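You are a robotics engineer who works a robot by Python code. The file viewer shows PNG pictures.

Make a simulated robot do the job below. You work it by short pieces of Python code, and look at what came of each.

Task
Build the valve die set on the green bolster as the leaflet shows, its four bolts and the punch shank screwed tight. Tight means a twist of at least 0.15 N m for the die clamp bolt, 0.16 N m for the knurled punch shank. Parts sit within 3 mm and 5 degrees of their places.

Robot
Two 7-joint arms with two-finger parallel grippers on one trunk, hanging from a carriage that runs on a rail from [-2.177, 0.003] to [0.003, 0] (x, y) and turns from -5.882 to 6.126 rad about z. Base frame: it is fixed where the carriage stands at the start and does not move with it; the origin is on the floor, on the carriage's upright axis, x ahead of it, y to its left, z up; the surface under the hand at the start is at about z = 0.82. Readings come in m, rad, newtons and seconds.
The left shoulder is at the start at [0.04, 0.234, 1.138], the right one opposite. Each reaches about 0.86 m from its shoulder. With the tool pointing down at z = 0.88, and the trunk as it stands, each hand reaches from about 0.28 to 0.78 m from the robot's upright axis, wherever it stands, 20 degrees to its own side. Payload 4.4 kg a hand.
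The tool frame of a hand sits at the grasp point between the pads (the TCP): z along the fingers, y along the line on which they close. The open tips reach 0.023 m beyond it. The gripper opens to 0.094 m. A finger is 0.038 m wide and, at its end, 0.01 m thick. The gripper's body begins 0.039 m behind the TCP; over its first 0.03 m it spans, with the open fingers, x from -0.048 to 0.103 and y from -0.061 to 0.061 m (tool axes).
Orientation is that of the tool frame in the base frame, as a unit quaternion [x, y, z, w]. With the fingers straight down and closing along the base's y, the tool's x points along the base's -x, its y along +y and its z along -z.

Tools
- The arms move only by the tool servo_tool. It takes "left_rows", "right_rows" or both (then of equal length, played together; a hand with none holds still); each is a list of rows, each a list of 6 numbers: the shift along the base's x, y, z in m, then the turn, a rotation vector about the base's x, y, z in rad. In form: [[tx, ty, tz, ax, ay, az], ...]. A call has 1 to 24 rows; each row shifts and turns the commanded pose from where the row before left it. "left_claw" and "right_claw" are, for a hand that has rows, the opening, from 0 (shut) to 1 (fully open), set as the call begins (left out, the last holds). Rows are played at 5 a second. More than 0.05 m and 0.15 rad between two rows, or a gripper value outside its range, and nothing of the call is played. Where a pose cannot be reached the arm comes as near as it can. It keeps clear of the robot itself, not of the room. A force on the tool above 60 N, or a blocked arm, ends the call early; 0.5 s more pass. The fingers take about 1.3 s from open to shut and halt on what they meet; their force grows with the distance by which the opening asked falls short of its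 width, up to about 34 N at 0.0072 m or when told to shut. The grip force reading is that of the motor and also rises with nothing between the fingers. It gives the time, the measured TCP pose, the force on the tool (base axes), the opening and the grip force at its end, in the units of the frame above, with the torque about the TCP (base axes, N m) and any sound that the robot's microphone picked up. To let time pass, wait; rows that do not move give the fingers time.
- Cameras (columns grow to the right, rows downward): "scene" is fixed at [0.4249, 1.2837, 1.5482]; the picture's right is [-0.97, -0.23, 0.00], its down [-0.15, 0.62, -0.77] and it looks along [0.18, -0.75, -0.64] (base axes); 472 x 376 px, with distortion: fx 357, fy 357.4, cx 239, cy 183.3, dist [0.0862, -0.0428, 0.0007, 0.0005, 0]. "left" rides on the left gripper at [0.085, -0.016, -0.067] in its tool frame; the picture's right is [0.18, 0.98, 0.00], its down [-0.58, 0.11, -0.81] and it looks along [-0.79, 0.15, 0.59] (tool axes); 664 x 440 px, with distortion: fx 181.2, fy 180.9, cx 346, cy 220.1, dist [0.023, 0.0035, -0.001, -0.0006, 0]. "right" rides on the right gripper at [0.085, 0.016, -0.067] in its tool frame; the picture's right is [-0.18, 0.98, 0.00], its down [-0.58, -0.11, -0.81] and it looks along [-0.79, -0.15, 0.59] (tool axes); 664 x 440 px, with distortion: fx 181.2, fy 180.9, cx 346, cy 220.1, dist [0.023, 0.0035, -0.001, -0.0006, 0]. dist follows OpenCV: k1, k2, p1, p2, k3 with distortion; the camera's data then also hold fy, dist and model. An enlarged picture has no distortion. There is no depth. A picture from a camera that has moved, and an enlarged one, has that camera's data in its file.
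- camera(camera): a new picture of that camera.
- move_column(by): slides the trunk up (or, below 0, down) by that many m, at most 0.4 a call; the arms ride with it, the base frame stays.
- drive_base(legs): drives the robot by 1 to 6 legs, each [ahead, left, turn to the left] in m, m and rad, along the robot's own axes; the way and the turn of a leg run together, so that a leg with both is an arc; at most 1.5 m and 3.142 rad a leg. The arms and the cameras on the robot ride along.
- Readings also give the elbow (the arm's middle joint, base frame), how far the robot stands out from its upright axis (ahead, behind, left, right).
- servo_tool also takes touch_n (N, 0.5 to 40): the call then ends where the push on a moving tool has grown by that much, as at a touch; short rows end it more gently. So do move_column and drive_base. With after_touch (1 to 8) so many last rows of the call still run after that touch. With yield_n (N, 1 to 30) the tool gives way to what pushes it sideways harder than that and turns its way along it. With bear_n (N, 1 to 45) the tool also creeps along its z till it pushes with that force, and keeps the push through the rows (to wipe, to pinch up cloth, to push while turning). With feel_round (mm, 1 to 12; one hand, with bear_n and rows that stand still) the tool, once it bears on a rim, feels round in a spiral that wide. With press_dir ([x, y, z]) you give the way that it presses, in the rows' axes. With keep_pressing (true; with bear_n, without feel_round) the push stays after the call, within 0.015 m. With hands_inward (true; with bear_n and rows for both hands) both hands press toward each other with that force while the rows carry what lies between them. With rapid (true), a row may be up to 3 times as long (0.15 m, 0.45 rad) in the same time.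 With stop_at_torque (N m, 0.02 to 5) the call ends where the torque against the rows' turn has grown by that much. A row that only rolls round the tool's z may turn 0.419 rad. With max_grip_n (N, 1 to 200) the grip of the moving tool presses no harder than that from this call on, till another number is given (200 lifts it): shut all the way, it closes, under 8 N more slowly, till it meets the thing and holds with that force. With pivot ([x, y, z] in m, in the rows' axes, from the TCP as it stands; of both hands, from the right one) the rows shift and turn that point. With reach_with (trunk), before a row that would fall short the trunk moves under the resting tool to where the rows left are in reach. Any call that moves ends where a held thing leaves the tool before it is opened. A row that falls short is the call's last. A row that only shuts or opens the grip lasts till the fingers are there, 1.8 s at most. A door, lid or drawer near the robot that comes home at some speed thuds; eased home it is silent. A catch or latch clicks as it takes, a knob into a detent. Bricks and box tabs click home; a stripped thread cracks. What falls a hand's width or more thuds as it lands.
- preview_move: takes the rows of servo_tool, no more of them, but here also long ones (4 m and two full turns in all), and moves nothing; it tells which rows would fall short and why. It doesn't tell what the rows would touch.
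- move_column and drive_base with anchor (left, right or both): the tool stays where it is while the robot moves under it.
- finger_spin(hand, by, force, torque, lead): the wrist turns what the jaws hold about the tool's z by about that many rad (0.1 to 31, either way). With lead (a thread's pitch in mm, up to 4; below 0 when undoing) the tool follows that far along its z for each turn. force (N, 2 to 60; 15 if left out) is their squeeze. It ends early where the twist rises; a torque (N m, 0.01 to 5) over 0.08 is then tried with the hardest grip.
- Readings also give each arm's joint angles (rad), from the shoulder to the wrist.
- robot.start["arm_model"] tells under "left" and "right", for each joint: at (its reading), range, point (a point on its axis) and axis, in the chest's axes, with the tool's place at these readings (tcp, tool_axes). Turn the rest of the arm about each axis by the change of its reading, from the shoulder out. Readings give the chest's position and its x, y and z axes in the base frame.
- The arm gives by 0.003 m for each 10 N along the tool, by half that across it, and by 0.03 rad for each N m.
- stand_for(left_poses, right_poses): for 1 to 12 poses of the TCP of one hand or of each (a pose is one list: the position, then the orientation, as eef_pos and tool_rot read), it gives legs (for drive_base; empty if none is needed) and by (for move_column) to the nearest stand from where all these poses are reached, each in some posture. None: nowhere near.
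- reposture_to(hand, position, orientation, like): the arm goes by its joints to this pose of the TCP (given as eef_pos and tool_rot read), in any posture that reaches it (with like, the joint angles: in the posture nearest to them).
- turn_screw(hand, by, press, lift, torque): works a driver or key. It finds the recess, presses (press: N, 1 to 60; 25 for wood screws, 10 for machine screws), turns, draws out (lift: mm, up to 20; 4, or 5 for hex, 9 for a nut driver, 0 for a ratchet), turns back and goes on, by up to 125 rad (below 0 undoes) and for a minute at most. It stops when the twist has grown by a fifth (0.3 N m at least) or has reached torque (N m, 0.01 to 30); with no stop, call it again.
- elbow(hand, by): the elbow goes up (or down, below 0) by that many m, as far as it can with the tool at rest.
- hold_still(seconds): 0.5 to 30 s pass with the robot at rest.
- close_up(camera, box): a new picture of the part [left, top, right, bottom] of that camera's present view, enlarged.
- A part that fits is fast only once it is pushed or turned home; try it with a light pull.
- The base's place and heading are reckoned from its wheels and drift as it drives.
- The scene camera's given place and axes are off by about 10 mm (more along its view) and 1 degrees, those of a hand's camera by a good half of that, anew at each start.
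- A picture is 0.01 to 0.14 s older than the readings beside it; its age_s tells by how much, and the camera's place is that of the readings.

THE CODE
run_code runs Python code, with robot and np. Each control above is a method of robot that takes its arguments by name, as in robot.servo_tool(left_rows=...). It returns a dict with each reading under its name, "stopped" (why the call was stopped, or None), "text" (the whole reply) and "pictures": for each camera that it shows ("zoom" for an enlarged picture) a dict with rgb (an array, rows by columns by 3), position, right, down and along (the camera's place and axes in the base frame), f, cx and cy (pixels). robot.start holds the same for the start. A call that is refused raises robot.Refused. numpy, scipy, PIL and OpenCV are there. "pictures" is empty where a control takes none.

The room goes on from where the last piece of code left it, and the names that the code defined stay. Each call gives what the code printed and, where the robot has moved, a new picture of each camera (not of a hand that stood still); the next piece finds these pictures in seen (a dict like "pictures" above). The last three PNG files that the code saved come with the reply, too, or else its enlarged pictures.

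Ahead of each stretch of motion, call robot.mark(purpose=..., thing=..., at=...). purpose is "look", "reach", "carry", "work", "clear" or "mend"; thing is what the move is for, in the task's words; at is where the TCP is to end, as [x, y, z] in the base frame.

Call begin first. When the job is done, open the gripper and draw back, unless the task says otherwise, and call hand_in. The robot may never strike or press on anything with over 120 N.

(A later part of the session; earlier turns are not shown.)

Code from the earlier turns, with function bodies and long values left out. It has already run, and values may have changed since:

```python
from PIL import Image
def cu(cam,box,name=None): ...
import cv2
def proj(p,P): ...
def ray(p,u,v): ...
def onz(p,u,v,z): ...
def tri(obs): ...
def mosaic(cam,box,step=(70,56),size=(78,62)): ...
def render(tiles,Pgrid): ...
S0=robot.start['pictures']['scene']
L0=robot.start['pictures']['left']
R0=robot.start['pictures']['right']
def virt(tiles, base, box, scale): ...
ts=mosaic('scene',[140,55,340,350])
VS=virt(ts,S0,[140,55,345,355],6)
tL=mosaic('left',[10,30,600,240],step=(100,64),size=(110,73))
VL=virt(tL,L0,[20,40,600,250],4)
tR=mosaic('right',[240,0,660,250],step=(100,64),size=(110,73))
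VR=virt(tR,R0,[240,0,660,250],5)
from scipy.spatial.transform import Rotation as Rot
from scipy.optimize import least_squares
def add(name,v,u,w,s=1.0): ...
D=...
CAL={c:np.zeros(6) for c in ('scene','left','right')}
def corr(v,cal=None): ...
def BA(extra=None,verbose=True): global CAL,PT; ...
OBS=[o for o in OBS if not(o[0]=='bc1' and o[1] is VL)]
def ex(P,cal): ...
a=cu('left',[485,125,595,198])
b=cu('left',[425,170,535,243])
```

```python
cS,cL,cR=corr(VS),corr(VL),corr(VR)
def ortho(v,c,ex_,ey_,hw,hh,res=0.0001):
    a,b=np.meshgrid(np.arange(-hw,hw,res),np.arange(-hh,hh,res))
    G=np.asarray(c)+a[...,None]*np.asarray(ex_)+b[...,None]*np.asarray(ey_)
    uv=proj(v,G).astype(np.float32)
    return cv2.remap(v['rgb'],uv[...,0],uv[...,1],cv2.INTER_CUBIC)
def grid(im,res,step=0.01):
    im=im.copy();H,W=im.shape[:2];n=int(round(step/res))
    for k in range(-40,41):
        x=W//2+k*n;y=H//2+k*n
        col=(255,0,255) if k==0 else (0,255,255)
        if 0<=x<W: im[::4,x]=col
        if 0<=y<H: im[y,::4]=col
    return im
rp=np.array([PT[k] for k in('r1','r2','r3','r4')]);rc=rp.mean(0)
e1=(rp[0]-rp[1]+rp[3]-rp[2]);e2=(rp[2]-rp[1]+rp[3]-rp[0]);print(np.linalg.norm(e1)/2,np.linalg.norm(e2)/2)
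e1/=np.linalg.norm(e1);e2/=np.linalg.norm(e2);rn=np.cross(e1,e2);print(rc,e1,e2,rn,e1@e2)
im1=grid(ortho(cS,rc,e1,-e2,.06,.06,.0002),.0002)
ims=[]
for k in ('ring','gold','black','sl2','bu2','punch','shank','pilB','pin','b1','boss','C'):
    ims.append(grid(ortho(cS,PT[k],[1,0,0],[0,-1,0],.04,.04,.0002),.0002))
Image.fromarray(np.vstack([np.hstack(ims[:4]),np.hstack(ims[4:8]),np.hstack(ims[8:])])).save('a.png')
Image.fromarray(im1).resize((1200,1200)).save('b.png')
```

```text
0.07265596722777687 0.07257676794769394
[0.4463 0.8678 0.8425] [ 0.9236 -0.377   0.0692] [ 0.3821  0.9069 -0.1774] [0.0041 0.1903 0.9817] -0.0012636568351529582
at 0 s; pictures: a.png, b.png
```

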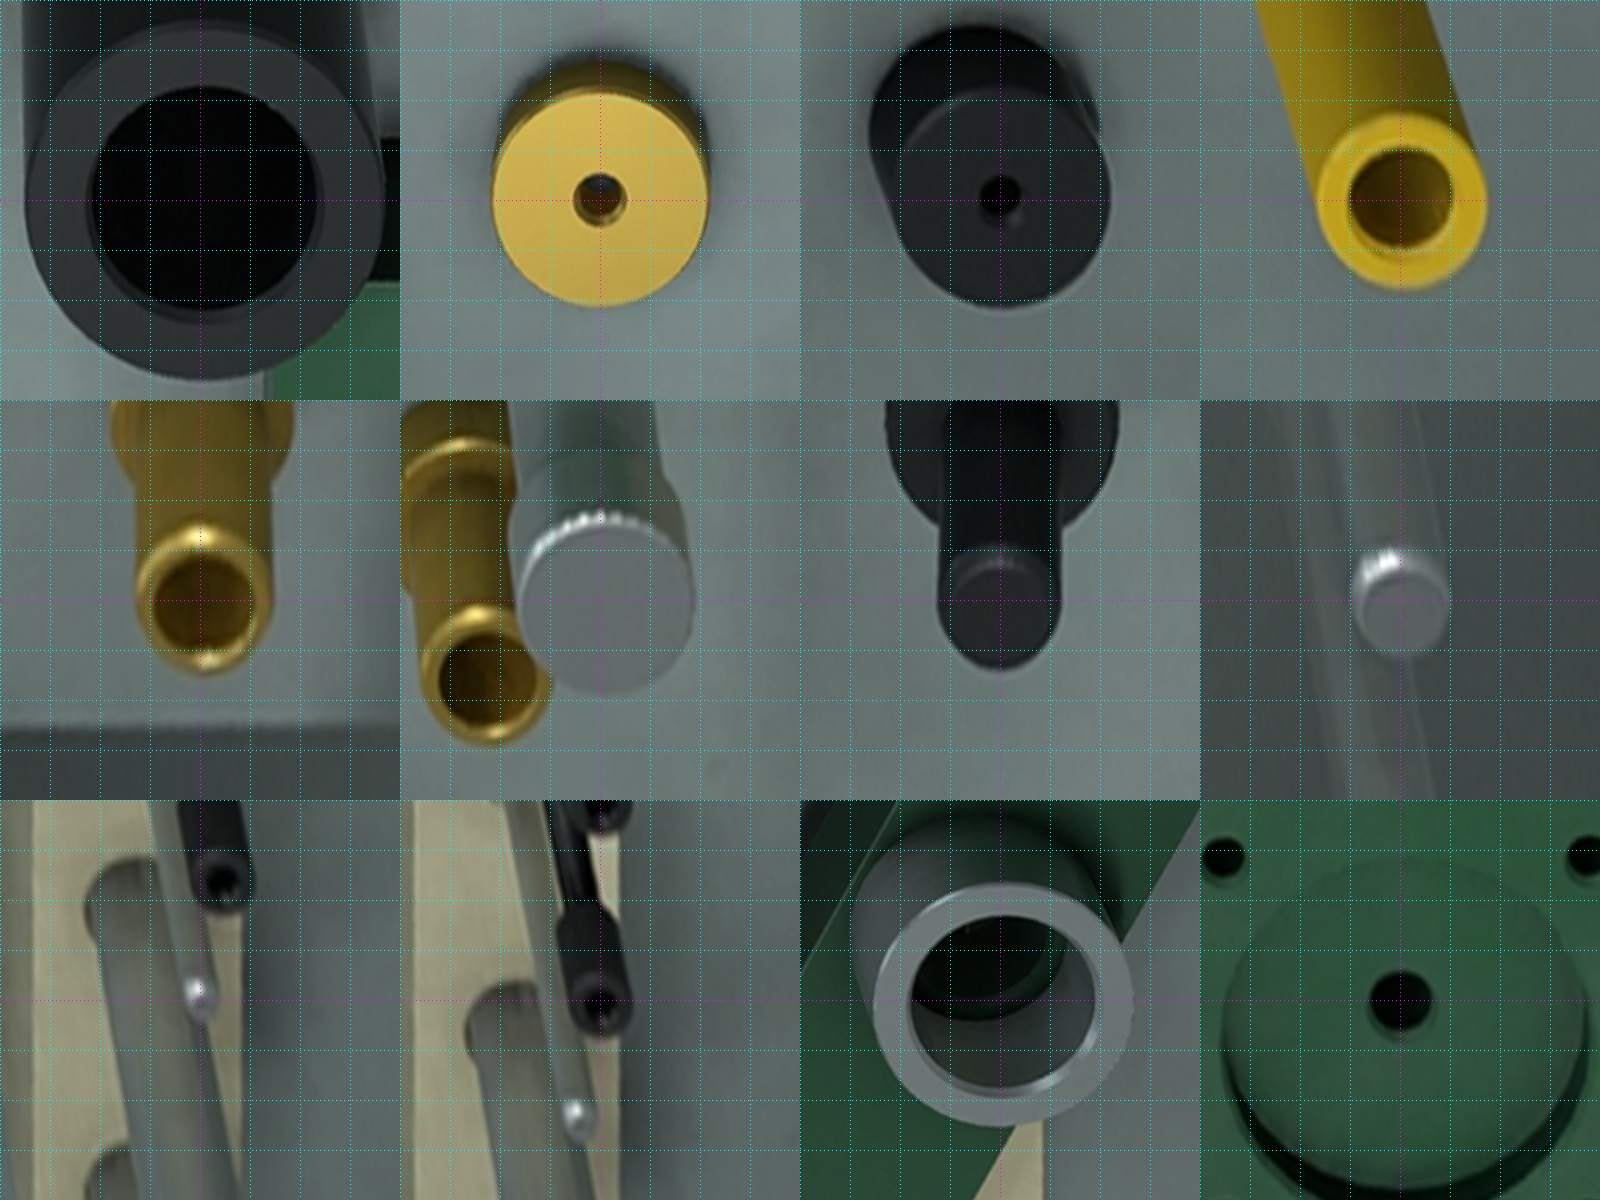

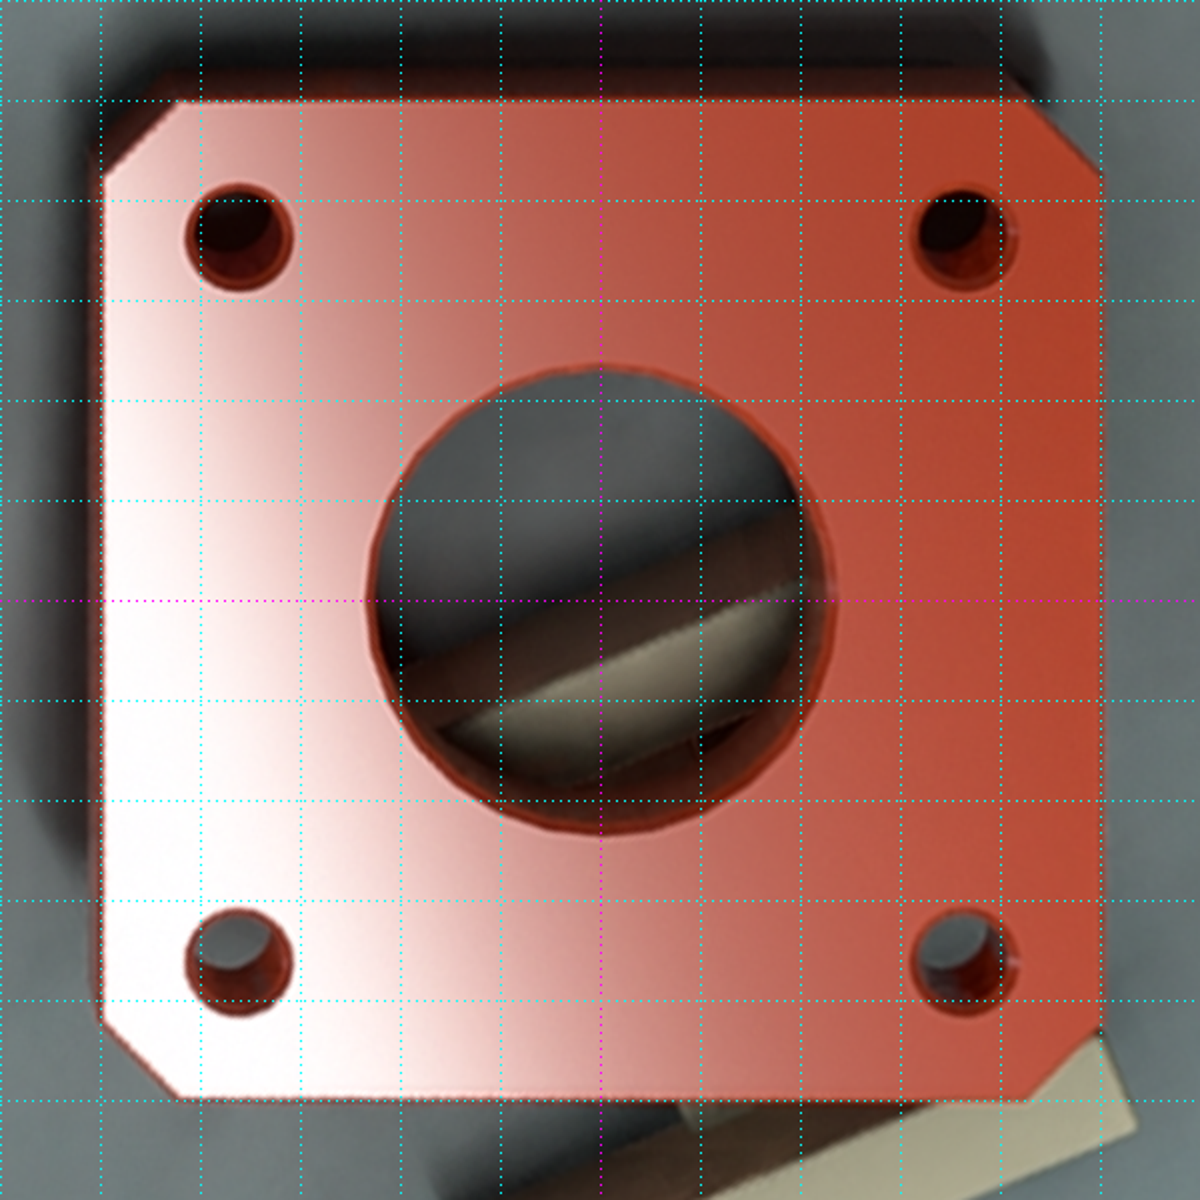

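```python
tf=mosaic('scene',[290,0,400,110])
VF=virt(tf,S0,[290,0,420,110],8);VF['cam']='scene'
Image.fromarray(VF['rgb']).save('a.png')
tL2=mosaic('left',[170,140,500,330],step=(100,64),size=(110,73))
VL2=virt(tL2,L0,[170,140,510,335],6);VL2['cam']='left'
Image.fromarray(VL2['rgb']).save('b.png')
AM=robot.start['arm_model']
def fk(q,hand='left',full=False):
    m=AM[hand];R=np.eye(3);t=np.zeros(3);pts=[];axs=[]
    for i in range(7):
        a=np.array(m['axis'][i]);a/=np.linalg.norm(a);p=np.array(m['point'][i])
        pts.append(R@p+t);axs.append(R@a)
        Ri=Rot.from_rotvec(a*(q[i]-m['at'][i])).as_matrix()
        t=R@(p-Ri@p)+t;R=R@Ri
    P=R@np.array(m['tcp'])+t;T=R@np.array(m['tool_axes']).T
    return (P,T,np.array(pts),np.array(axs)) if full else (P,T)
for q4 in (0.035,0.1,0.2,0.3,0.4,0.6,0.8):
    q=np.array(AM['left']['at']);q[3]=q4
    P,T,pts,_=fk(q,full=True);print(q4,np.linalg.norm(pts[5]-pts[1]))
def pose(P,T): return list(map(float,P))+list(map(float,Rot.from_matrix(T).as_quat()))
def Tdown(yaw,lean=0,leandir=None):
    # yaw: direction in which the camera looks (−tool x); lean: fingers tip toward leandir
    T=Rot.from_euler('z',yaw,degrees=True).as_matrix()@np.diag([-1.,1,-1])
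    if lean:
        d=np.radians(yaw if leandir is None else leandir)
        T=Rot.from_rotvec(np.radians(lean)*np.array([np.sin(d),-np.cos(d),0])).as_matrix()@T
    return T
for nm,ps in dict(red=[pose([0.446,0.868,0.855],Tdown(68))],red2=[pose([0.434,0.838,0.86],Tdown(-22))],bar=[pose([0.628,0.838,0.86],Tdown(63))],bar45=[pose([0.628,0.838,0.86],Tdown(243,48,63))],barend=[pose([0.58,0.745,0.85],Tdown(63))]).items():
    try: print(nm,robot.stand_for(left_poses=ps)['text'])
    except Exception as e: print(nm,e)
```

```text
0.035 0.7010826184991267
0.1 0.7023502279635333
0.2 0.7028587064668623
0.3 0.701618885721817
0.4 0.6986339097515474
0.6 0.687463186404055
0.8 0.6694598764815409
red legs: None
by: None
red2 legs: None
by: None
bar legs: None
by: None
bar45 legs: None
by: None
barend legs: None
by: None
at 0 s; pictures: scene, a.png
```

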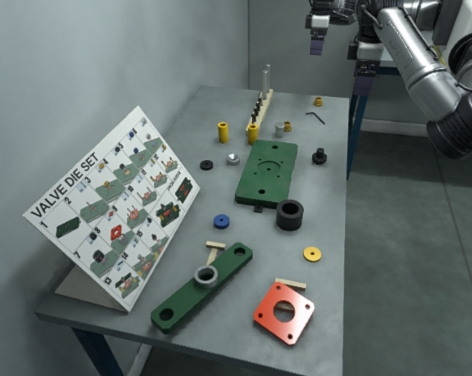

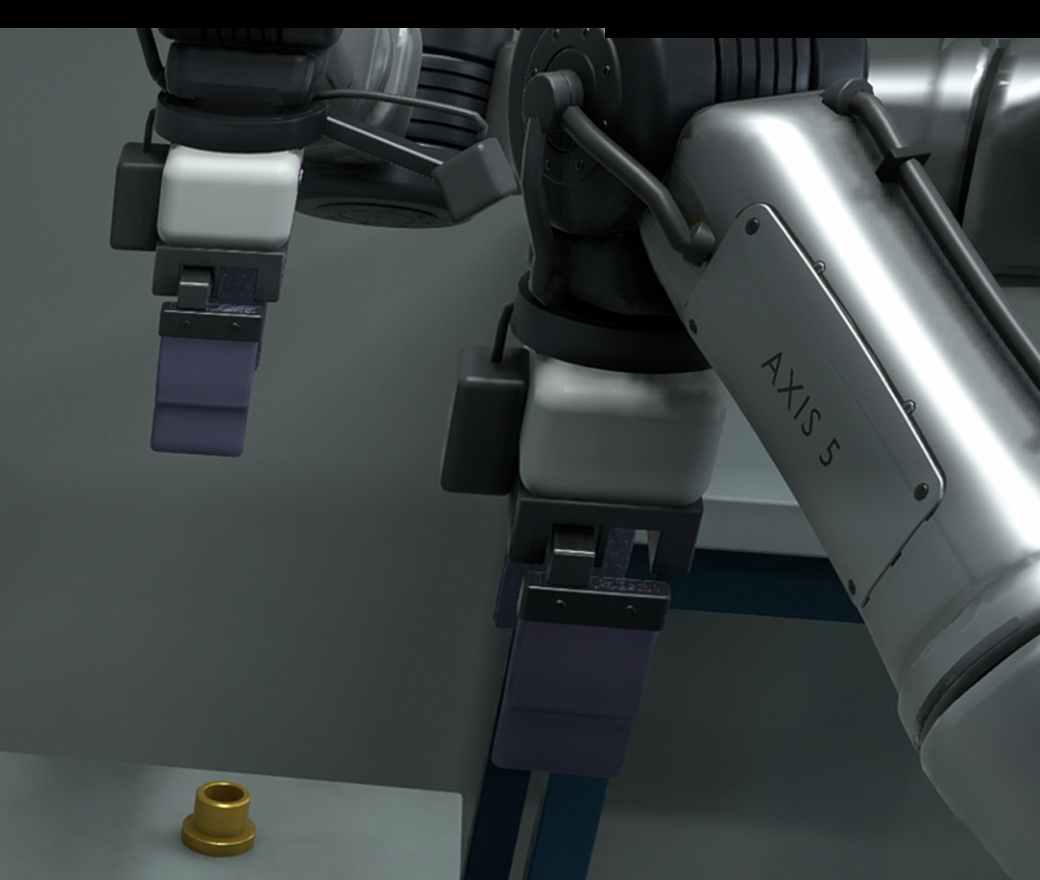

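```python
ST=robot.start
def cur(hand='left',st=None):
    st=st or ST
    return np.array(st[hand+'_eef_pos']),Rot.from_quat(st[hand+'_tool_rot']).as_matrix()
def unit(v): v=np.asarray(v,float);return v/np.linalg.norm(v)
def Rz(d): return Rot.from_euler('z',d,degrees=True).as_matrix()
def prev(poses,h=0,dz=0,start=None):
    P,T=start or cur();rows=[]
    for Q,U in poses:
        Q=Rz(-h)@np.asarray(Q)-[0,0,dz];U=Rz(-h)@U
        rows.append(list(Q-P)+list(Rot.from_matrix(U@T.T).as_rotvec()));P,T=Q,U
    return robot.preview_move(left_rows=[list(map(float,r)) for r in rows])
def ik(P,T,h,cz,q0,hand='left',w=0.0):
    Pc=Rz(-h)@np.asarray(P)-[0,0,cz];Tc=Rz(-h)@T
    lo,hi=np.array(AM[hand]['range']).T
    def f(q):
        p,t=fk(q,hand);return np.r_[p-Pc,0.2*Rot.from_matrix(t@Tc.T).as_rotvec(),1e-4*(q-q0)]
    s=least_squares(f,np.clip(q0,lo+1e-3,hi-1e-3),bounds=(lo,hi))
    return s.x,np.linalg.norm(s.fun[:6])
bd=unit(PT['barL']-PT['barR']);bcn=(PT['barL']+PT['barR'])/2;print(bd,bcn,np.linalg.norm(PT['barL']-PT['barR']),unit(PT['boss']-bcn),np.linalg.norm(PT['boss']-bcn))
for h in (-27,-20,-10):
  sh=Rz(h)@[0.04,0.2343,0]
  for lean in (30,40,50,60):
    T=Tdown(243,lean,63);P=bcn+[0,0,0.014]
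    W=P-0.162*T[:,2];print(h,lean,round(np.linalg.norm((W-sh)[:2]),3),round(W[2],3))
for lean in (45,55):
  r=prev([([0.56,0.5,1.0],Tdown(0)),([0.5,0.65,1.0],Tdown(120)),([0.55,0.72,0.98],Tdown(243,30,63)),(bcn+[0,0,0.014],Tdown(243,lean,63))],h=-25,dz=-0.14);print(r['text'])
  r=prev([([0.56,0.5,1.0],Tdown(0)),([0.5,0.65,1.0],Tdown(-60)),([0.55,0.72,0.98],Tdown(243,30,63)),(bcn+[0,0,0.014],Tdown(243,lean,63))],h=-25,dz=-0.14);print(r['text'])
```

```text
[0.4537 0.8872 0.0841] [0.6282 0.8379 0.8505] 0.2315549336260618 [ 0.015  -0.1067  0.9942] 0.018513500981883296
-27 30 0.73 1.005
-27 40 0.707 0.989
-27 50 0.688 0.969
-27 60 0.672 0.945
-20 30 0.733 1.005
-20 40 0.71 0.989
-20 50 0.691 0.969
-20 60 0.675 0.945
-10 30 0.745 1.005
-10 40 0.723 0.989
-10 50 0.704 0.969
-10 60 0.688 0.945
left hand would fall short: row 1, 2, 3 (row 1: joint 6 at its end (1 is at the shoulder); short by 0.223 m and 0.279 rad; another posture of the arm reaches the last pose; with reach_with the robot looks for a place from which the rows are in reach)
left hand would fall short: row 1, 2, 3, 4 (row 1: joint 6 at its end (1 is at the shoulder); short by 0.223 m and 0.279 rad; another posture of the arm reaches the last pose; with reach_with the robot looks for a place from which the rows are in reach)
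left hand would fall short: row 1, 2, 3 (row 1: joint 6 at its end (1 is at the shoulder); short by 0.223 m and 0.279 rad; another posture of the arm reaches the last pose; with reach_with the robot looks for a place from which the rows are in reach)
left hand would fall short: row 1, 2, 3, 4 (row 1: joint 6 at its end (1 is at the shoulder); short by 0.223 m and 0.279 rad; another posture of the arm reaches the last pose; with reach_with the robot looks for a place from which the rows are in reach)
at 0 s; pictures: scene
```

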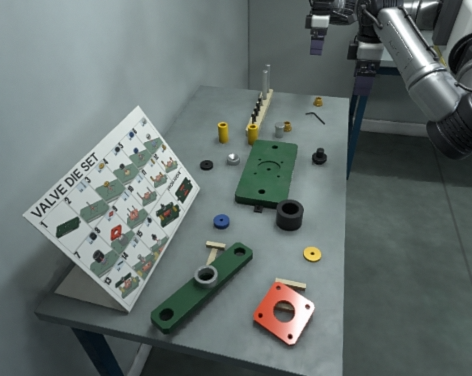

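View /workdir/runs/start0/b.png

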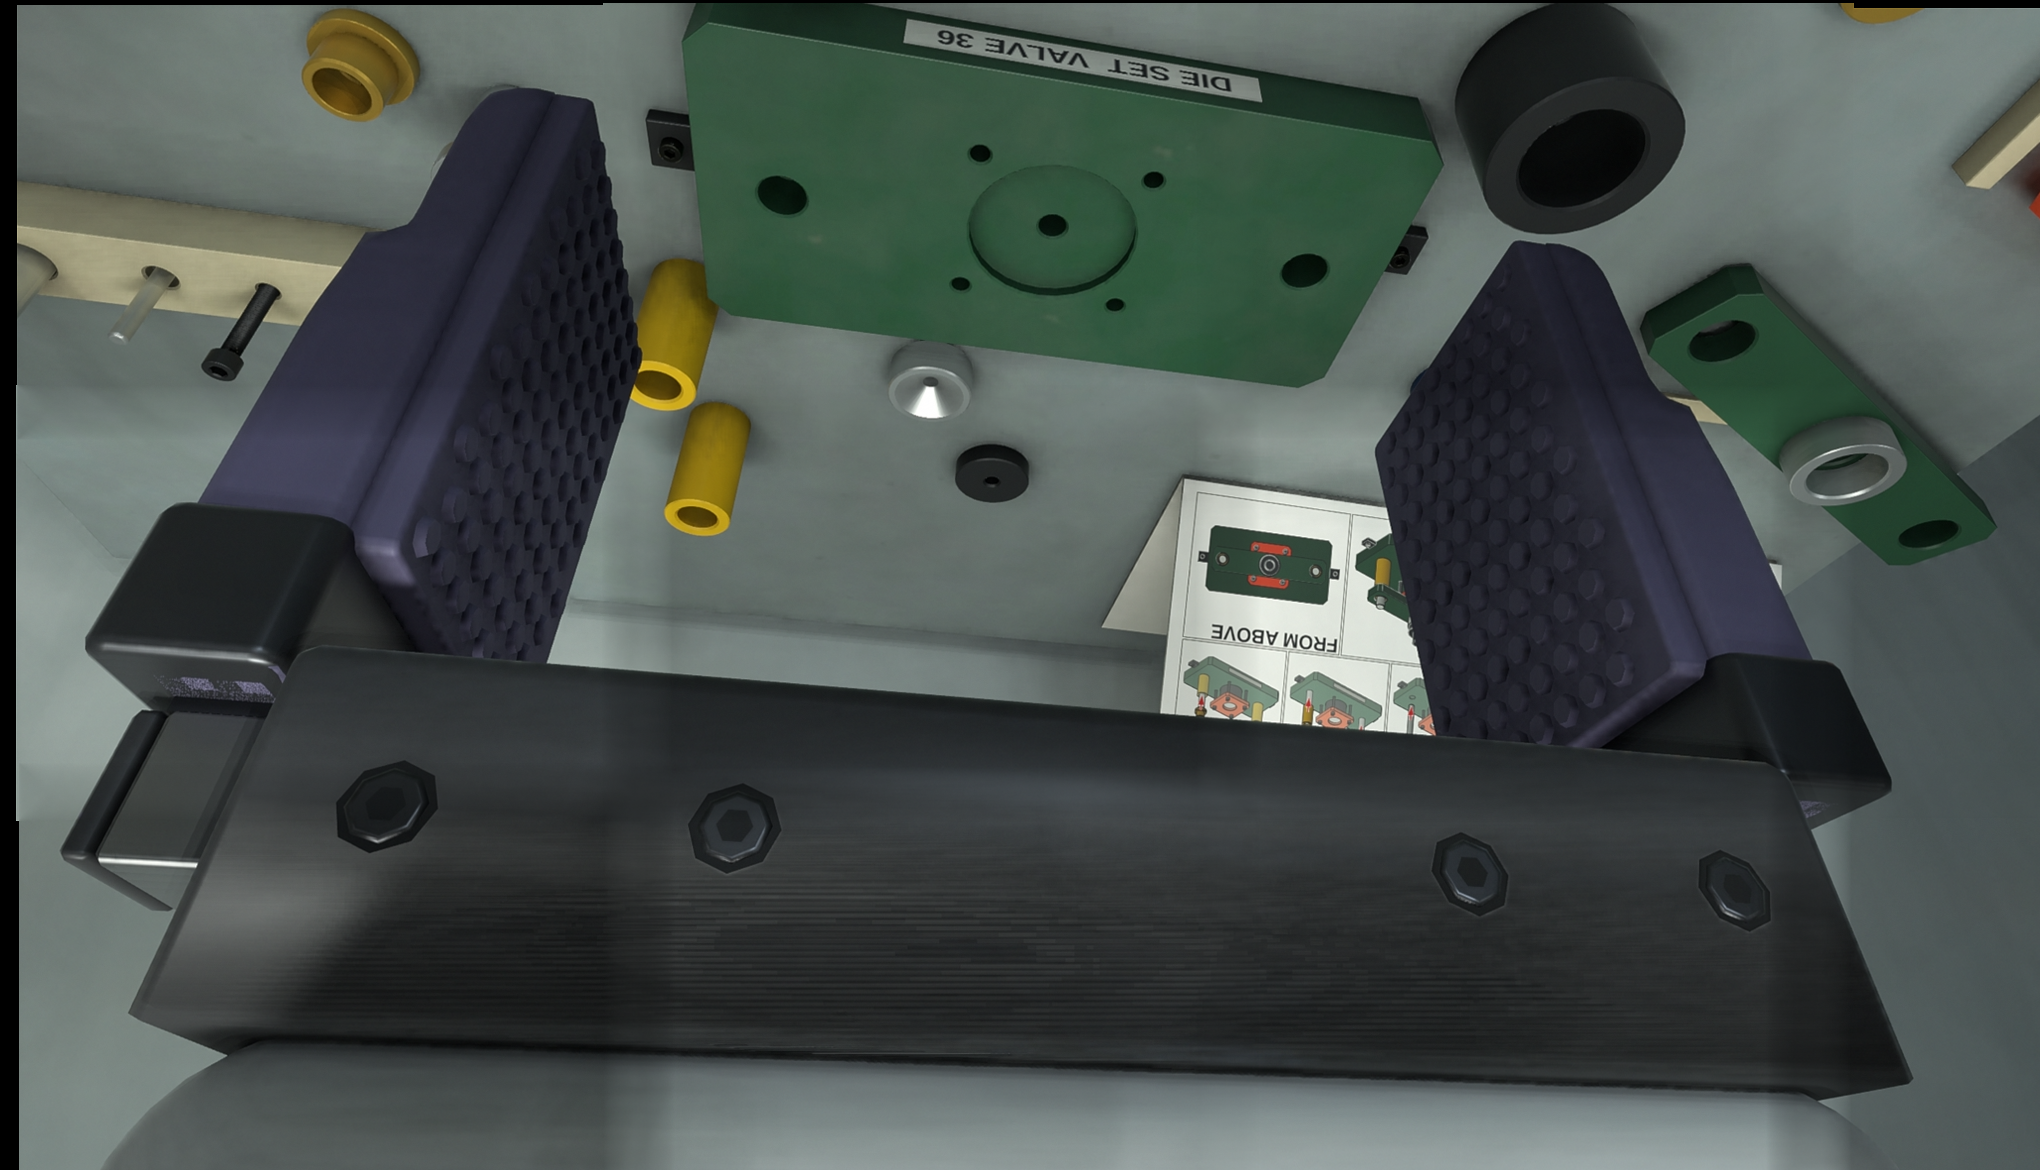

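```python
from scipy.spatial.transform import Slerp
print('blue',onz(cS,489,988,0.835),'b3',onz(cS,692,327,0.8964),'b4',onz(cS,678,359,0.8964))
def prevrows(poses,h=0,dz=0,start=None):
    P,T=start or cur();rows=[]
    for Q,U in poses:
        Q=Rz(-h)@np.asarray(Q)-[0,0,dz];U=Rz(-h)@U
        rows.append(list(Q-P)+list(Rot.from_matrix(U@T.T).as_rotvec()));P,T=Q,U
    return robot.preview_move(left_rows=[list(map(float,r)) for r in rows])['text']
h=-22;dz=-0.09
for name,seq in {
 'pin_default':[([0.55,0.12,1.02],Tdown(-10)),([0.665,0.0,0.97],Tdown(0)),([0.665,0.0,0.89],Tdown(0)),([0.665,0.0,0.97],Tdown(0)),([0.564,0.398,0.95],Tdown(0)),([0.564,0.398,0.89],Tdown(0))],
 'pin_60':[([0.55,0.12,1.02],Tdown(20)),([0.665,0.0,0.97],Tdown(60)),([0.665,0.0,0.89],Tdown(60)),([0.665,0.0,0.97],Tdown(60)),([0.564,0.398,0.95],Tdown(0))],
 'pin_120':[([0.55,0.12,1.02],Tdown(50)),([0.665,0.0,0.97],Tdown(120)),([0.665,0.0,0.89],Tdown(120))],
 'discs':[([0.55,0.2,0.98],Tdown(0)),([0.564,0.398,0.95],Tdown(0)),([0.4,0.69,0.9],Tdown(30)),([0.4,0.69,0.845],Tdown(30)),([0.564,0.398,0.93],Tdown(0)),([0.771,0.399,0.89],Tdown(0)),([0.771,0.399,0.845],Tdown(0)),([0.564,0.398,0.93],Tdown(0)),([0.66,0.6,0.89],Tdown(20)),([0.66,0.6,0.845],Tdown(20))],
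 'high':[([0.55,0.2,0.98],Tdown(0)),([0.564,0.398,0.95],Tdown(0)),([0.564,0.28,1.06],Tdown(0)),([0.564,0.51,1.06],Tdown(0)),([0.447,-0.1,0.95],Tdown(0)),([0.447,-0.1,0.85],Tdown(0))],
 }.items():
    print(name,prevrows(seq,h,dz))
q=np.array(AM['left']['at'])
for P,T in [([0.665,0,0.89],Tdown(0)),([0.665,0,0.89],Tdown(60)),([0.564,0.398,0.9],Tdown(0)),([0.564,0.398,0.9],Tdown(90))]:
    q,e=ik(P,T,h,1.137+dz,q);print(q,e)
```

```text
blue [0.6514 0.6364 0.835 ] b3 [0.6645 0.1269 0.8964] b4 [0.6647 0.1667 0.8964]
pin_default every row is in reach
pin_60 every row is in reach
pin_120 every row is in reach
discs every row is in reach
high left hand would fall short: row 4, 5, 6 (row 4: joint 1, 6 at its end (1 is at the shoulder); short by 0.09 m and 0.0 rad; the last pose is in reach with the trunk moved by 0.1 m; with reach_with the robot looks for a place from which the rows are in reach)
[ 1.4468  0.6588 -1.3492  1.3992  1.4487 -1.6967  1.1058] 6.8357367369835e-08
[ 1.4218  0.6539 -1.3068  1.3992  1.4235 -1.7197  2.1498] 6.532889211640649e-08
[ 1.3109  1.6342 -1.2842  1.8184  1.5934 -1.5933  0.5708] 1.1454896919429841e-07
[ 1.2995  1.6344 -1.2735  1.8185  1.594  -1.5925  2.1416] 1.0043936685229713e-07
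at 0 s; pictures: scene
```

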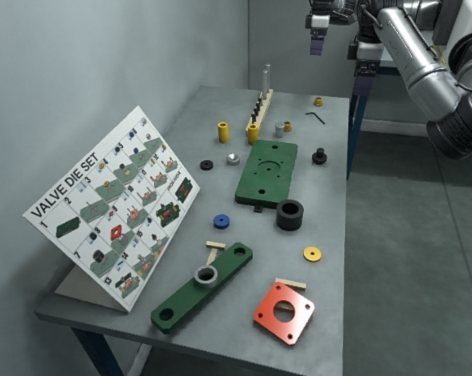

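```python
def totool(v,hand='left',st=None):
    P,T=cur(hand,st);w=dict(v)
    w['position']=T.T@(v['position']-P)
    for k in('right','down','along'): w[k]=T.T@v[k]
    return w
tv=totool(corr(VL2));print(tv['position'],tv['along'])
for uv in [(305,648),(1778,765)]: print('rail bottom',onz(tv,*uv,-0.039))
for uv in [(592,98),(640,355),(1512,242),(1376,452)]: print('tip',onz(tv,*uv,0.023))
def onplane(p,u,v,P0,n):
    d=ray(p,u,v);return p['position']+d*((np.asarray(P0)-p['position'])@n)/(d@n)
for uv in [(130,1012),(1912,1080),(387,806),(735,828),(1470,874),(1735,890)]: print('rail',onplane(tv,*uv,[0.025,0,0],np.array([1,0,0])))
im=[]
for hand in('right','left'):
    t=totool(corr(VF),hand)
    for y in (0.0,0.05):
        im.append(grid(ortho(t,[0.02,y,-0.05],[1,0,0],[0,0,1],.1,.1,.0004),.0004))
Image.fromarray(np.vstack([np.hstack(im[:2]),np.hstack(im[2:])])).resize((1500,1500)).save('a.png')
```

```text
[ 0.0892 -0.0171 -0.0687] [-0.7911  0.1431  0.5947]
rail bottom [ 0.0254 -0.05   -0.039 ]
rail bottom [ 0.0261  0.0461 -0.039 ]
tip [ 0.0199 -0.0501  0.023 ]
tip [-0.0167 -0.05    0.023 ]
tip [0.0196 0.0459 0.023 ]
tip [-0.0181  0.0467  0.023 ]
rail [ 0.025  -0.0505 -0.0583]
rail [ 0.025   0.0477 -0.0584]
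rail [ 0.025  -0.0426 -0.0477]
rail [ 0.025  -0.024  -0.0477]
rail [ 0.025   0.0213 -0.0476]
rail [ 0.025   0.0401 -0.0476]
at 0 s; pictures: a.png
```

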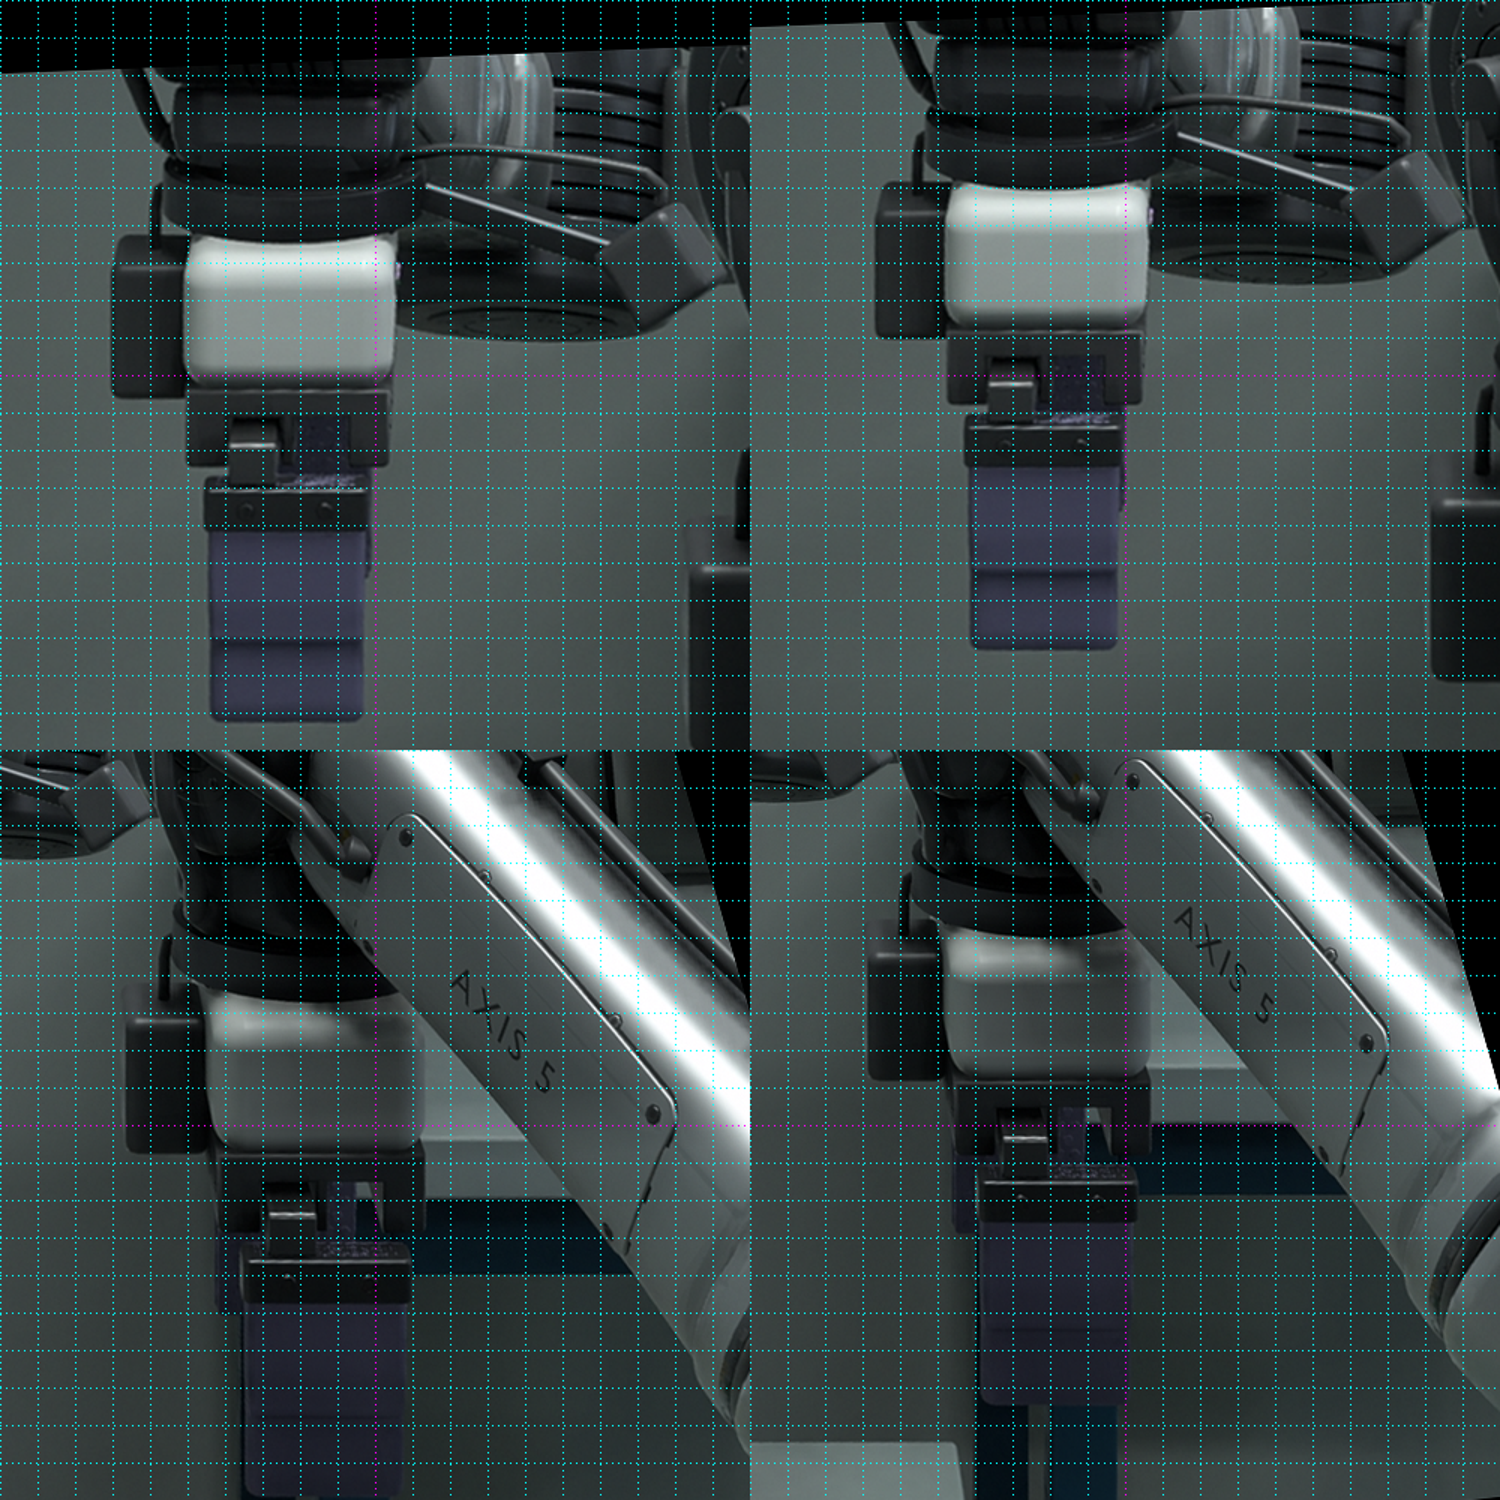

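```python
LOG=[]
def upd(r,quiet=False):
    global ST
    ST={**ST,**{k:v for k,v in r.items() if k!='pictures'}};LOG.append(dict(ST))
    if not quiet:
        P,T=cur()
        print('t',r.get('clock'),'stop',r.get('stopped'),'P',P,'z',T[:,2],'yaw',round(np.degrees(np.arctan2(-T[1,0],-T[0,0])),1),'F',ST['left_contact_force'],'M',ST['left_wrist_torque'],'w',ST['left_grip_width'],'g',ST['left_grasp_force'])
        print('   q',ST['left_joint angles'],'elbow',ST['left_elbow'],'chest',ST['chest position'],{k:v for k,v in r.items() if k not in robot.start})
    return r
robot.mark(purpose='reach',thing='pilot pin',at=[0.665,0.002,0.895])
r=upd(robot.drive_base(legs=[[0,0,float(np.radians(-22))]]));print(r['text'])
r=upd(robot.move_column(by=-0.08));print(r['text'])
```

```text
t 1.4 stop None P [0.4499 0.2103 1.1471] z [-0.002   0.0004 -1.    ] yaw -21.6 F [0.2, -0.3, 1.0] M [0.01, -0.01, 0.0] w 0.0939 g 0.0
   q [1.628, 1.312, -1.049, 2.224, 1.962, -2.012, 1.004] elbow [0.3691, 0.4904, 1.1603] chest [-0.0001, -0.0001, 1.1384] {}
clock: 1.4
left_eef_pos: [0.4499, 0.2103, 1.1471]
left_tool_rot: [0.187, 0.982, 0.0, -0.001]
left_contact_force: [0.2, -0.3, 1.0]
left_wrist_torque: [0.01, -0.01, 0.0]
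left_grip_width: 0.0939
left_grasp_force: 0.0
left_joint angles: [1.628, 1.312, -1.049, 2.224, 1.962, -2.012, 1.004]
left_elbow: [0.3691, 0.4904, 1.1603]
right_eef_pos: [0.4387, -0.1863, 1.0968]
right_tool_rot: [0.187, 0.982, 0.0, 0.001]
right_contact_force: [-0.2, -0.1, 0.3]
right_wrist_torque: [0.03, 0.03, -0.06]
right_grip_width: 0.0939
right_grasp_force: 0.0
right_joint angles: [1.487, 0.251, -1.117, 1.726, 1.553, -2.009, 1.452]
right_elbow: [0.2701, -0.4292, 1.1171]
trunk travel left (down, up): [-0.275, 0.495]
robot x, y, heading: [-0.0005, -0.0005, -0.38]
stands out: [0.524, 0.094, 0.665, 0.371]
chest position: [-0.0001, -0.0001, 1.1384]
chest axes: [[0.9297, -0.3683, 0.0002], [0.3683, 0.9297, -0.0006], [0.0, 0.0006, 1.0]]
t 3.0 stop None P [0.4505 0.2119 1.0695] z [ 0.  0. -1.] yaw -21.6 F [0.2, -1.1, 0.0] M [0.0, 0.01, -0.02] w 0.0939 g 0.0
   q [1.618, 1.312, -1.037, 2.225, 1.958, -2.012, 1.004] elbow [0.3684, 0.4861, 1.0818] chest [0.0, 0.0012, 1.059] {}
clock: 3.0
left_eef_pos: [0.4505, 0.2119, 1.0695]
left_tool_rot: [0.187, 0.982, 0.0, 0.0]
left_contact_force: [0.2, -1.1, 0.0]
left_wrist_torque: [0.0, 0.01, -0.02]
left_grip_width: 0.0939
left_grasp_force: 0.0
left_joint angles: [1.618, 1.312, -1.037, 2.225, 1.958, -2.012, 1.004]
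left_elbow: [0.3684, 0.4861, 1.0818]
right_eef_pos: [0.4384, -0.1845, 1.0167]
right_tool_rot: [0.187, 0.982, 0.0, 0.001]
right_contact_force: [0.2, 0.6, 1.3]
right_wrist_torque: [0.02, -0.02, 0.0]
right_grip_width: 0.0939
right_grasp_force: 0.0
right_joint angles: [1.485, 0.25, -1.117, 1.726, 1.552, -2.011, 1.454]
right_elbow: [0.274, -0.4264, 1.0399]
trunk travel left (down, up): [-0.195, 0.575]
robot x, y, heading: [-0.0005, -0.0005, -0.38]
stands out: [0.524, 0.094, 0.666, 0.37]
chest position: [0.0, 0.0012, 1.059]
chest axes: [[0.9298, -0.3681, 0.0002], [0.3681, 0.9298, 0.0001], [-0.0003, 0.0, 1.0]]
at 3 s; pictures: scene, right, left
```

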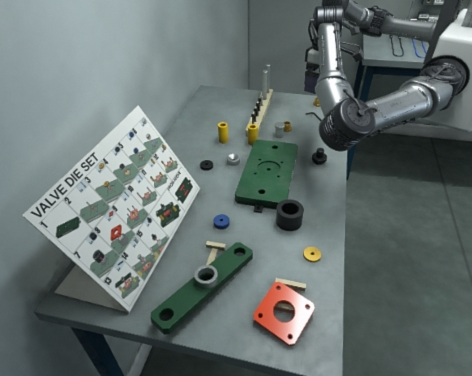

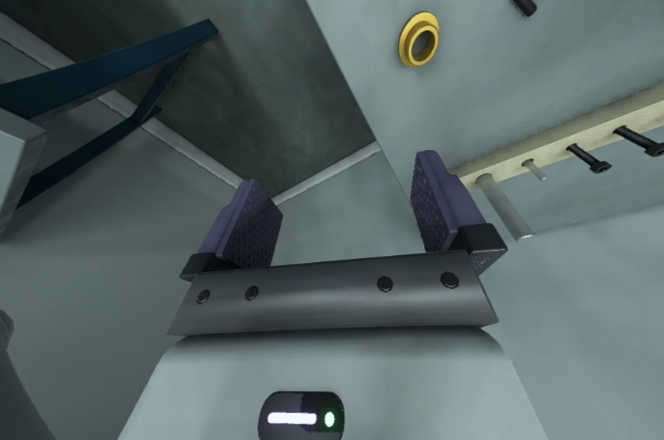

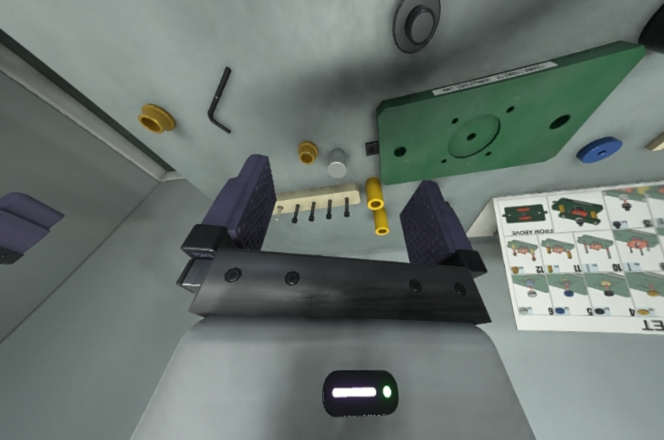

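```python
from scipy import ndimage as ndi
from PIL import ImageDraw
PT['blue']=np.array([0.6514,0.6364,0.835]);PT['b3']=np.array([0.6648,0.1265,0.8964]);PT['b4']=np.array([0.6648,0.1665,0.8964])
VID=[0]
def newview(cam):
    r=robot.camera(camera=cam);p=r['pictures'][cam];VID[0]+=1
    p=dict(p);p['cam']=cam;p['vid']=VID[0] if cam!='scene' else 0;p['st']=dict(ST);return p
def tile(v,P,rad,minw=None):
    c=corr(v);H,W=v['rgb'].shape[:2]
    P=np.asarray(P);uv=proj(c,P+rad*np.array([[1,0,0],[-1,0,0],[0,1,0],[0,-1,0],[0,0,1],[0,0,-1]]))
    m=proj(c,P);e=np.abs(uv-m).max(0)*1.15
    w=max(W/6,2*e[0],2*e[1]*W/H);w=min(w,W);h=w*H/W
    x0=np.clip(m[0]-w/2,0,W-w);y0=np.clip(m[1]-h/2,0,H-h)
    t=dict(cu(v['cam'],[int(x0),int(y0),int(min(W,x0+w+1)),int(min(H,y0+h+1))]));t['cam']=v['cam'];t['vid']=v['vid'];t['st']=v['st']
    return t
def fitcirc(im,r0,dr,c0=None,fix=False,arc=None,search=0):
    # im: ortho image; robust circle fit on colour edges; radii in px
    g=ndi.gaussian_filter(np.log(im.astype(np.float32)+12),(1.2,1.2,0))
    H,W=g.shape[:2];c=np.array(c0 if c0 is not None else [W/2,H/2],float);r=r0
    th=np.linspace(0,2*np.pi,120,endpoint=False)
    if arc is not None: th=np.radians(np.linspace(arc[0],arc[1],120))
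    gy=np.gradient(g,axis=0);gx=np.gradient(g,axis=1)
    def edge(x,y,th):
        e=0
        for k in range(3):
            e=e+(ndi.map_coordinates(gx[...,k],[y,x],order=1)*np.cos(th)+ndi.map_coordinates(gy[...,k],[y,x],order=1)*np.sin(th))**2
        return np.sqrt(e)
    if search:
        s=np.arange(-search,search+1,1.5);X,Y=np.meshgrid(s,s)
        E=edge(c[0]+X[...,None]+r*np.cos(th),c[1]+Y[...,None]+r*np.sin(th),th)
        sc=np.sqrt(np.minimum(E,0.05)).mean(-1);i=np.unravel_index(sc.argmax(),sc.shape);c=c+[X[i],Y[i]]
    for it,d in enumerate((dr,dr*0.7,dr*0.5)):
        rr=r+np.linspace(-d,d,41)
        E=edge(c[0]+rr[None]*np.cos(th)[:,None],c[1]+rr[None]*np.sin(th)[:,None],th[:,None])
        i=E.argmax(1);ok=(i>0)&(i<40)&(E.max(1)>0.004)
        pts=c+rr[i][:,None]*np.stack([np.cos(th),np.sin(th)],1);pts=pts[ok]
        if len(pts)<10: return c,r,0
        s=least_squares(lambda x:np.linalg.norm(pts-x[:2],axis=1)-(r0 if fix else x[2]),[*c,r],loss='cauchy',f_scale=0.7)
        c=s.x[:2];r=r0 if fix else s.x[2]
    return c,r,(np.abs(s.fun)<1.2).sum()/len(th)
def basis(n):
    n=unit(n);a=unit(np.array([1.,0,0])-n*n[0]);return a,np.cross(a,n)
def meas(v,P,rad,n=(0,0,1),search=0.003,fix=False,arc=None,dr=0.0008,t=None,label='',N=300):
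    hw=rad*1.25+search+0.001;t=t or tile(v,P,hw);res=2*hw/N;a,b=basis(n)
    im=ortho(corr(t),P,a,b,hw,hw,res)[:N,:N]
    c,r,q=fitcirc(im,rad/res,max(dr/res,2.5),search=search/res,fix=fix,arc=arc)
    Q=np.asarray(P)+(c[0]*res-hw)*a+(c[1]*res-hw)*b
    I=Image.fromarray((255*(im/255.)**0.7).astype(np.uint8));d=ImageDraw.Draw(I)
    for k in np.linspace(0,2*np.pi,36,endpoint=False):
        x,y=c[0]+r*np.cos(k),c[1]+r*np.sin(k);d.ellipse([x-.8,y-.8,x+.8,y+.8],fill=(255,0,255))
    d.line([c[0]-4,c[1],c[0]+4,c[1]],fill=(255,0,255));d.line([c[0],c[1]-4,c[0],c[1]+4],fill=(255,0,255))
    d.text((2,2),f'{label} r{r*res*1000:.2f} q{q:.2f}',fill=(255,255,0))
    return dict(Q=Q,r=r*res,q=q,t=t,uv=proj(corr(t),Q),im=np.array(I),name=label)
def sheet(ms,name='a.png',cols=5):
    ims=[m['im'] if isinstance(m,dict) else m for m in ms];cols=min(cols,len(ims))
    while len(ims)%cols: ims.append(np.zeros_like(ims[0]))
    Image.fromarray(np.vstack([np.hstack(ims[i:i+cols]) for i in range(0,len(ims),cols)])).save(name)
RAD=dict(C=.0076,PR=.0118,PL=.0118,HNR=.0053,HFR=.0053,HNL=.0053,HFL=.0053,bu1=.0128,bu2=.0128,punch=.0165,sl1=.0165,sl2=.0165,b1=.006,b2=.006,b3=.006,b4=.006,blue=.0215,pin=.003,pilA=.0085,pilB=.0085,shank=.0105,black=.0215,gold=.0215,ring=.035)
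v1=newview('left')
ms=[meas(v1,PT[k],RAD[k],label=k,search=0.005) for k in ('C','PR','PL','HNR','HFR','HNL','HFL','bu1','bu2','punch','sl1','sl2','b1','b2','b3','b4','blue','shank')]
for m in ms: print(m['name'],m['Q'],(m['Q']-PT[m['name']])*1000)
sheet(ms,cols=6)
```

```text
C [0.5635 0.4014 0.842 ] [-0.5069  3.5247  0.    ]
PR [0.5645 0.2849 0.8482] [0.6779 2.379  0.    ]
PL [0.563  0.5174 0.8481] [-0.525   4.3589  0.    ]
HNR [0.5271 0.3648 0.8481] [-0.6114  3.3429  0.    ]
HFR [0.5999 0.3652 0.8482] [0.0073 3.4354 0.    ]
HNL [0.527  0.4376 0.8481] [-0.4992  3.8103  0.    ]
HFL [0.5996 0.4378 0.8481] [-0.2357  3.8865  0.    ]
bu1 [0.5462 0.1174 0.8458] [-0.0074  2.5175  0.    ]
bu2 [ 0.4473 -0.0973  0.8458] [0.2928 2.1817 0.    ]
punch [0.5661 0.1706 0.8682] [0.38   2.6459 0.    ]
sl1 [0.6518 0.2335 0.886 ] [-0.3058  2.1443  0.    ]
sl2 [0.7572 0.2431 0.8861] [-0.8343  3.4088  0.    ]
b1 [0.6648 0.0492 0.8965] [-0.582   2.6595  0.    ]
b2 [0.6647 0.0894 0.8964] [-0.5517  3.2872  0.    ]
b3 [0.6646 0.1296 0.8964] [-0.2058  3.081   0.    ]
b4 [0.6645 0.1699 0.8964] [-0.3421  3.3953  0.    ]
blue [0.6505 0.639  0.835 ] [-0.9466  2.6457  0.    ]
shank [0.4128 0.2966 0.8661] [-1.0922  3.6536  0.    ]
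at 3 s; pictures: a.png
```

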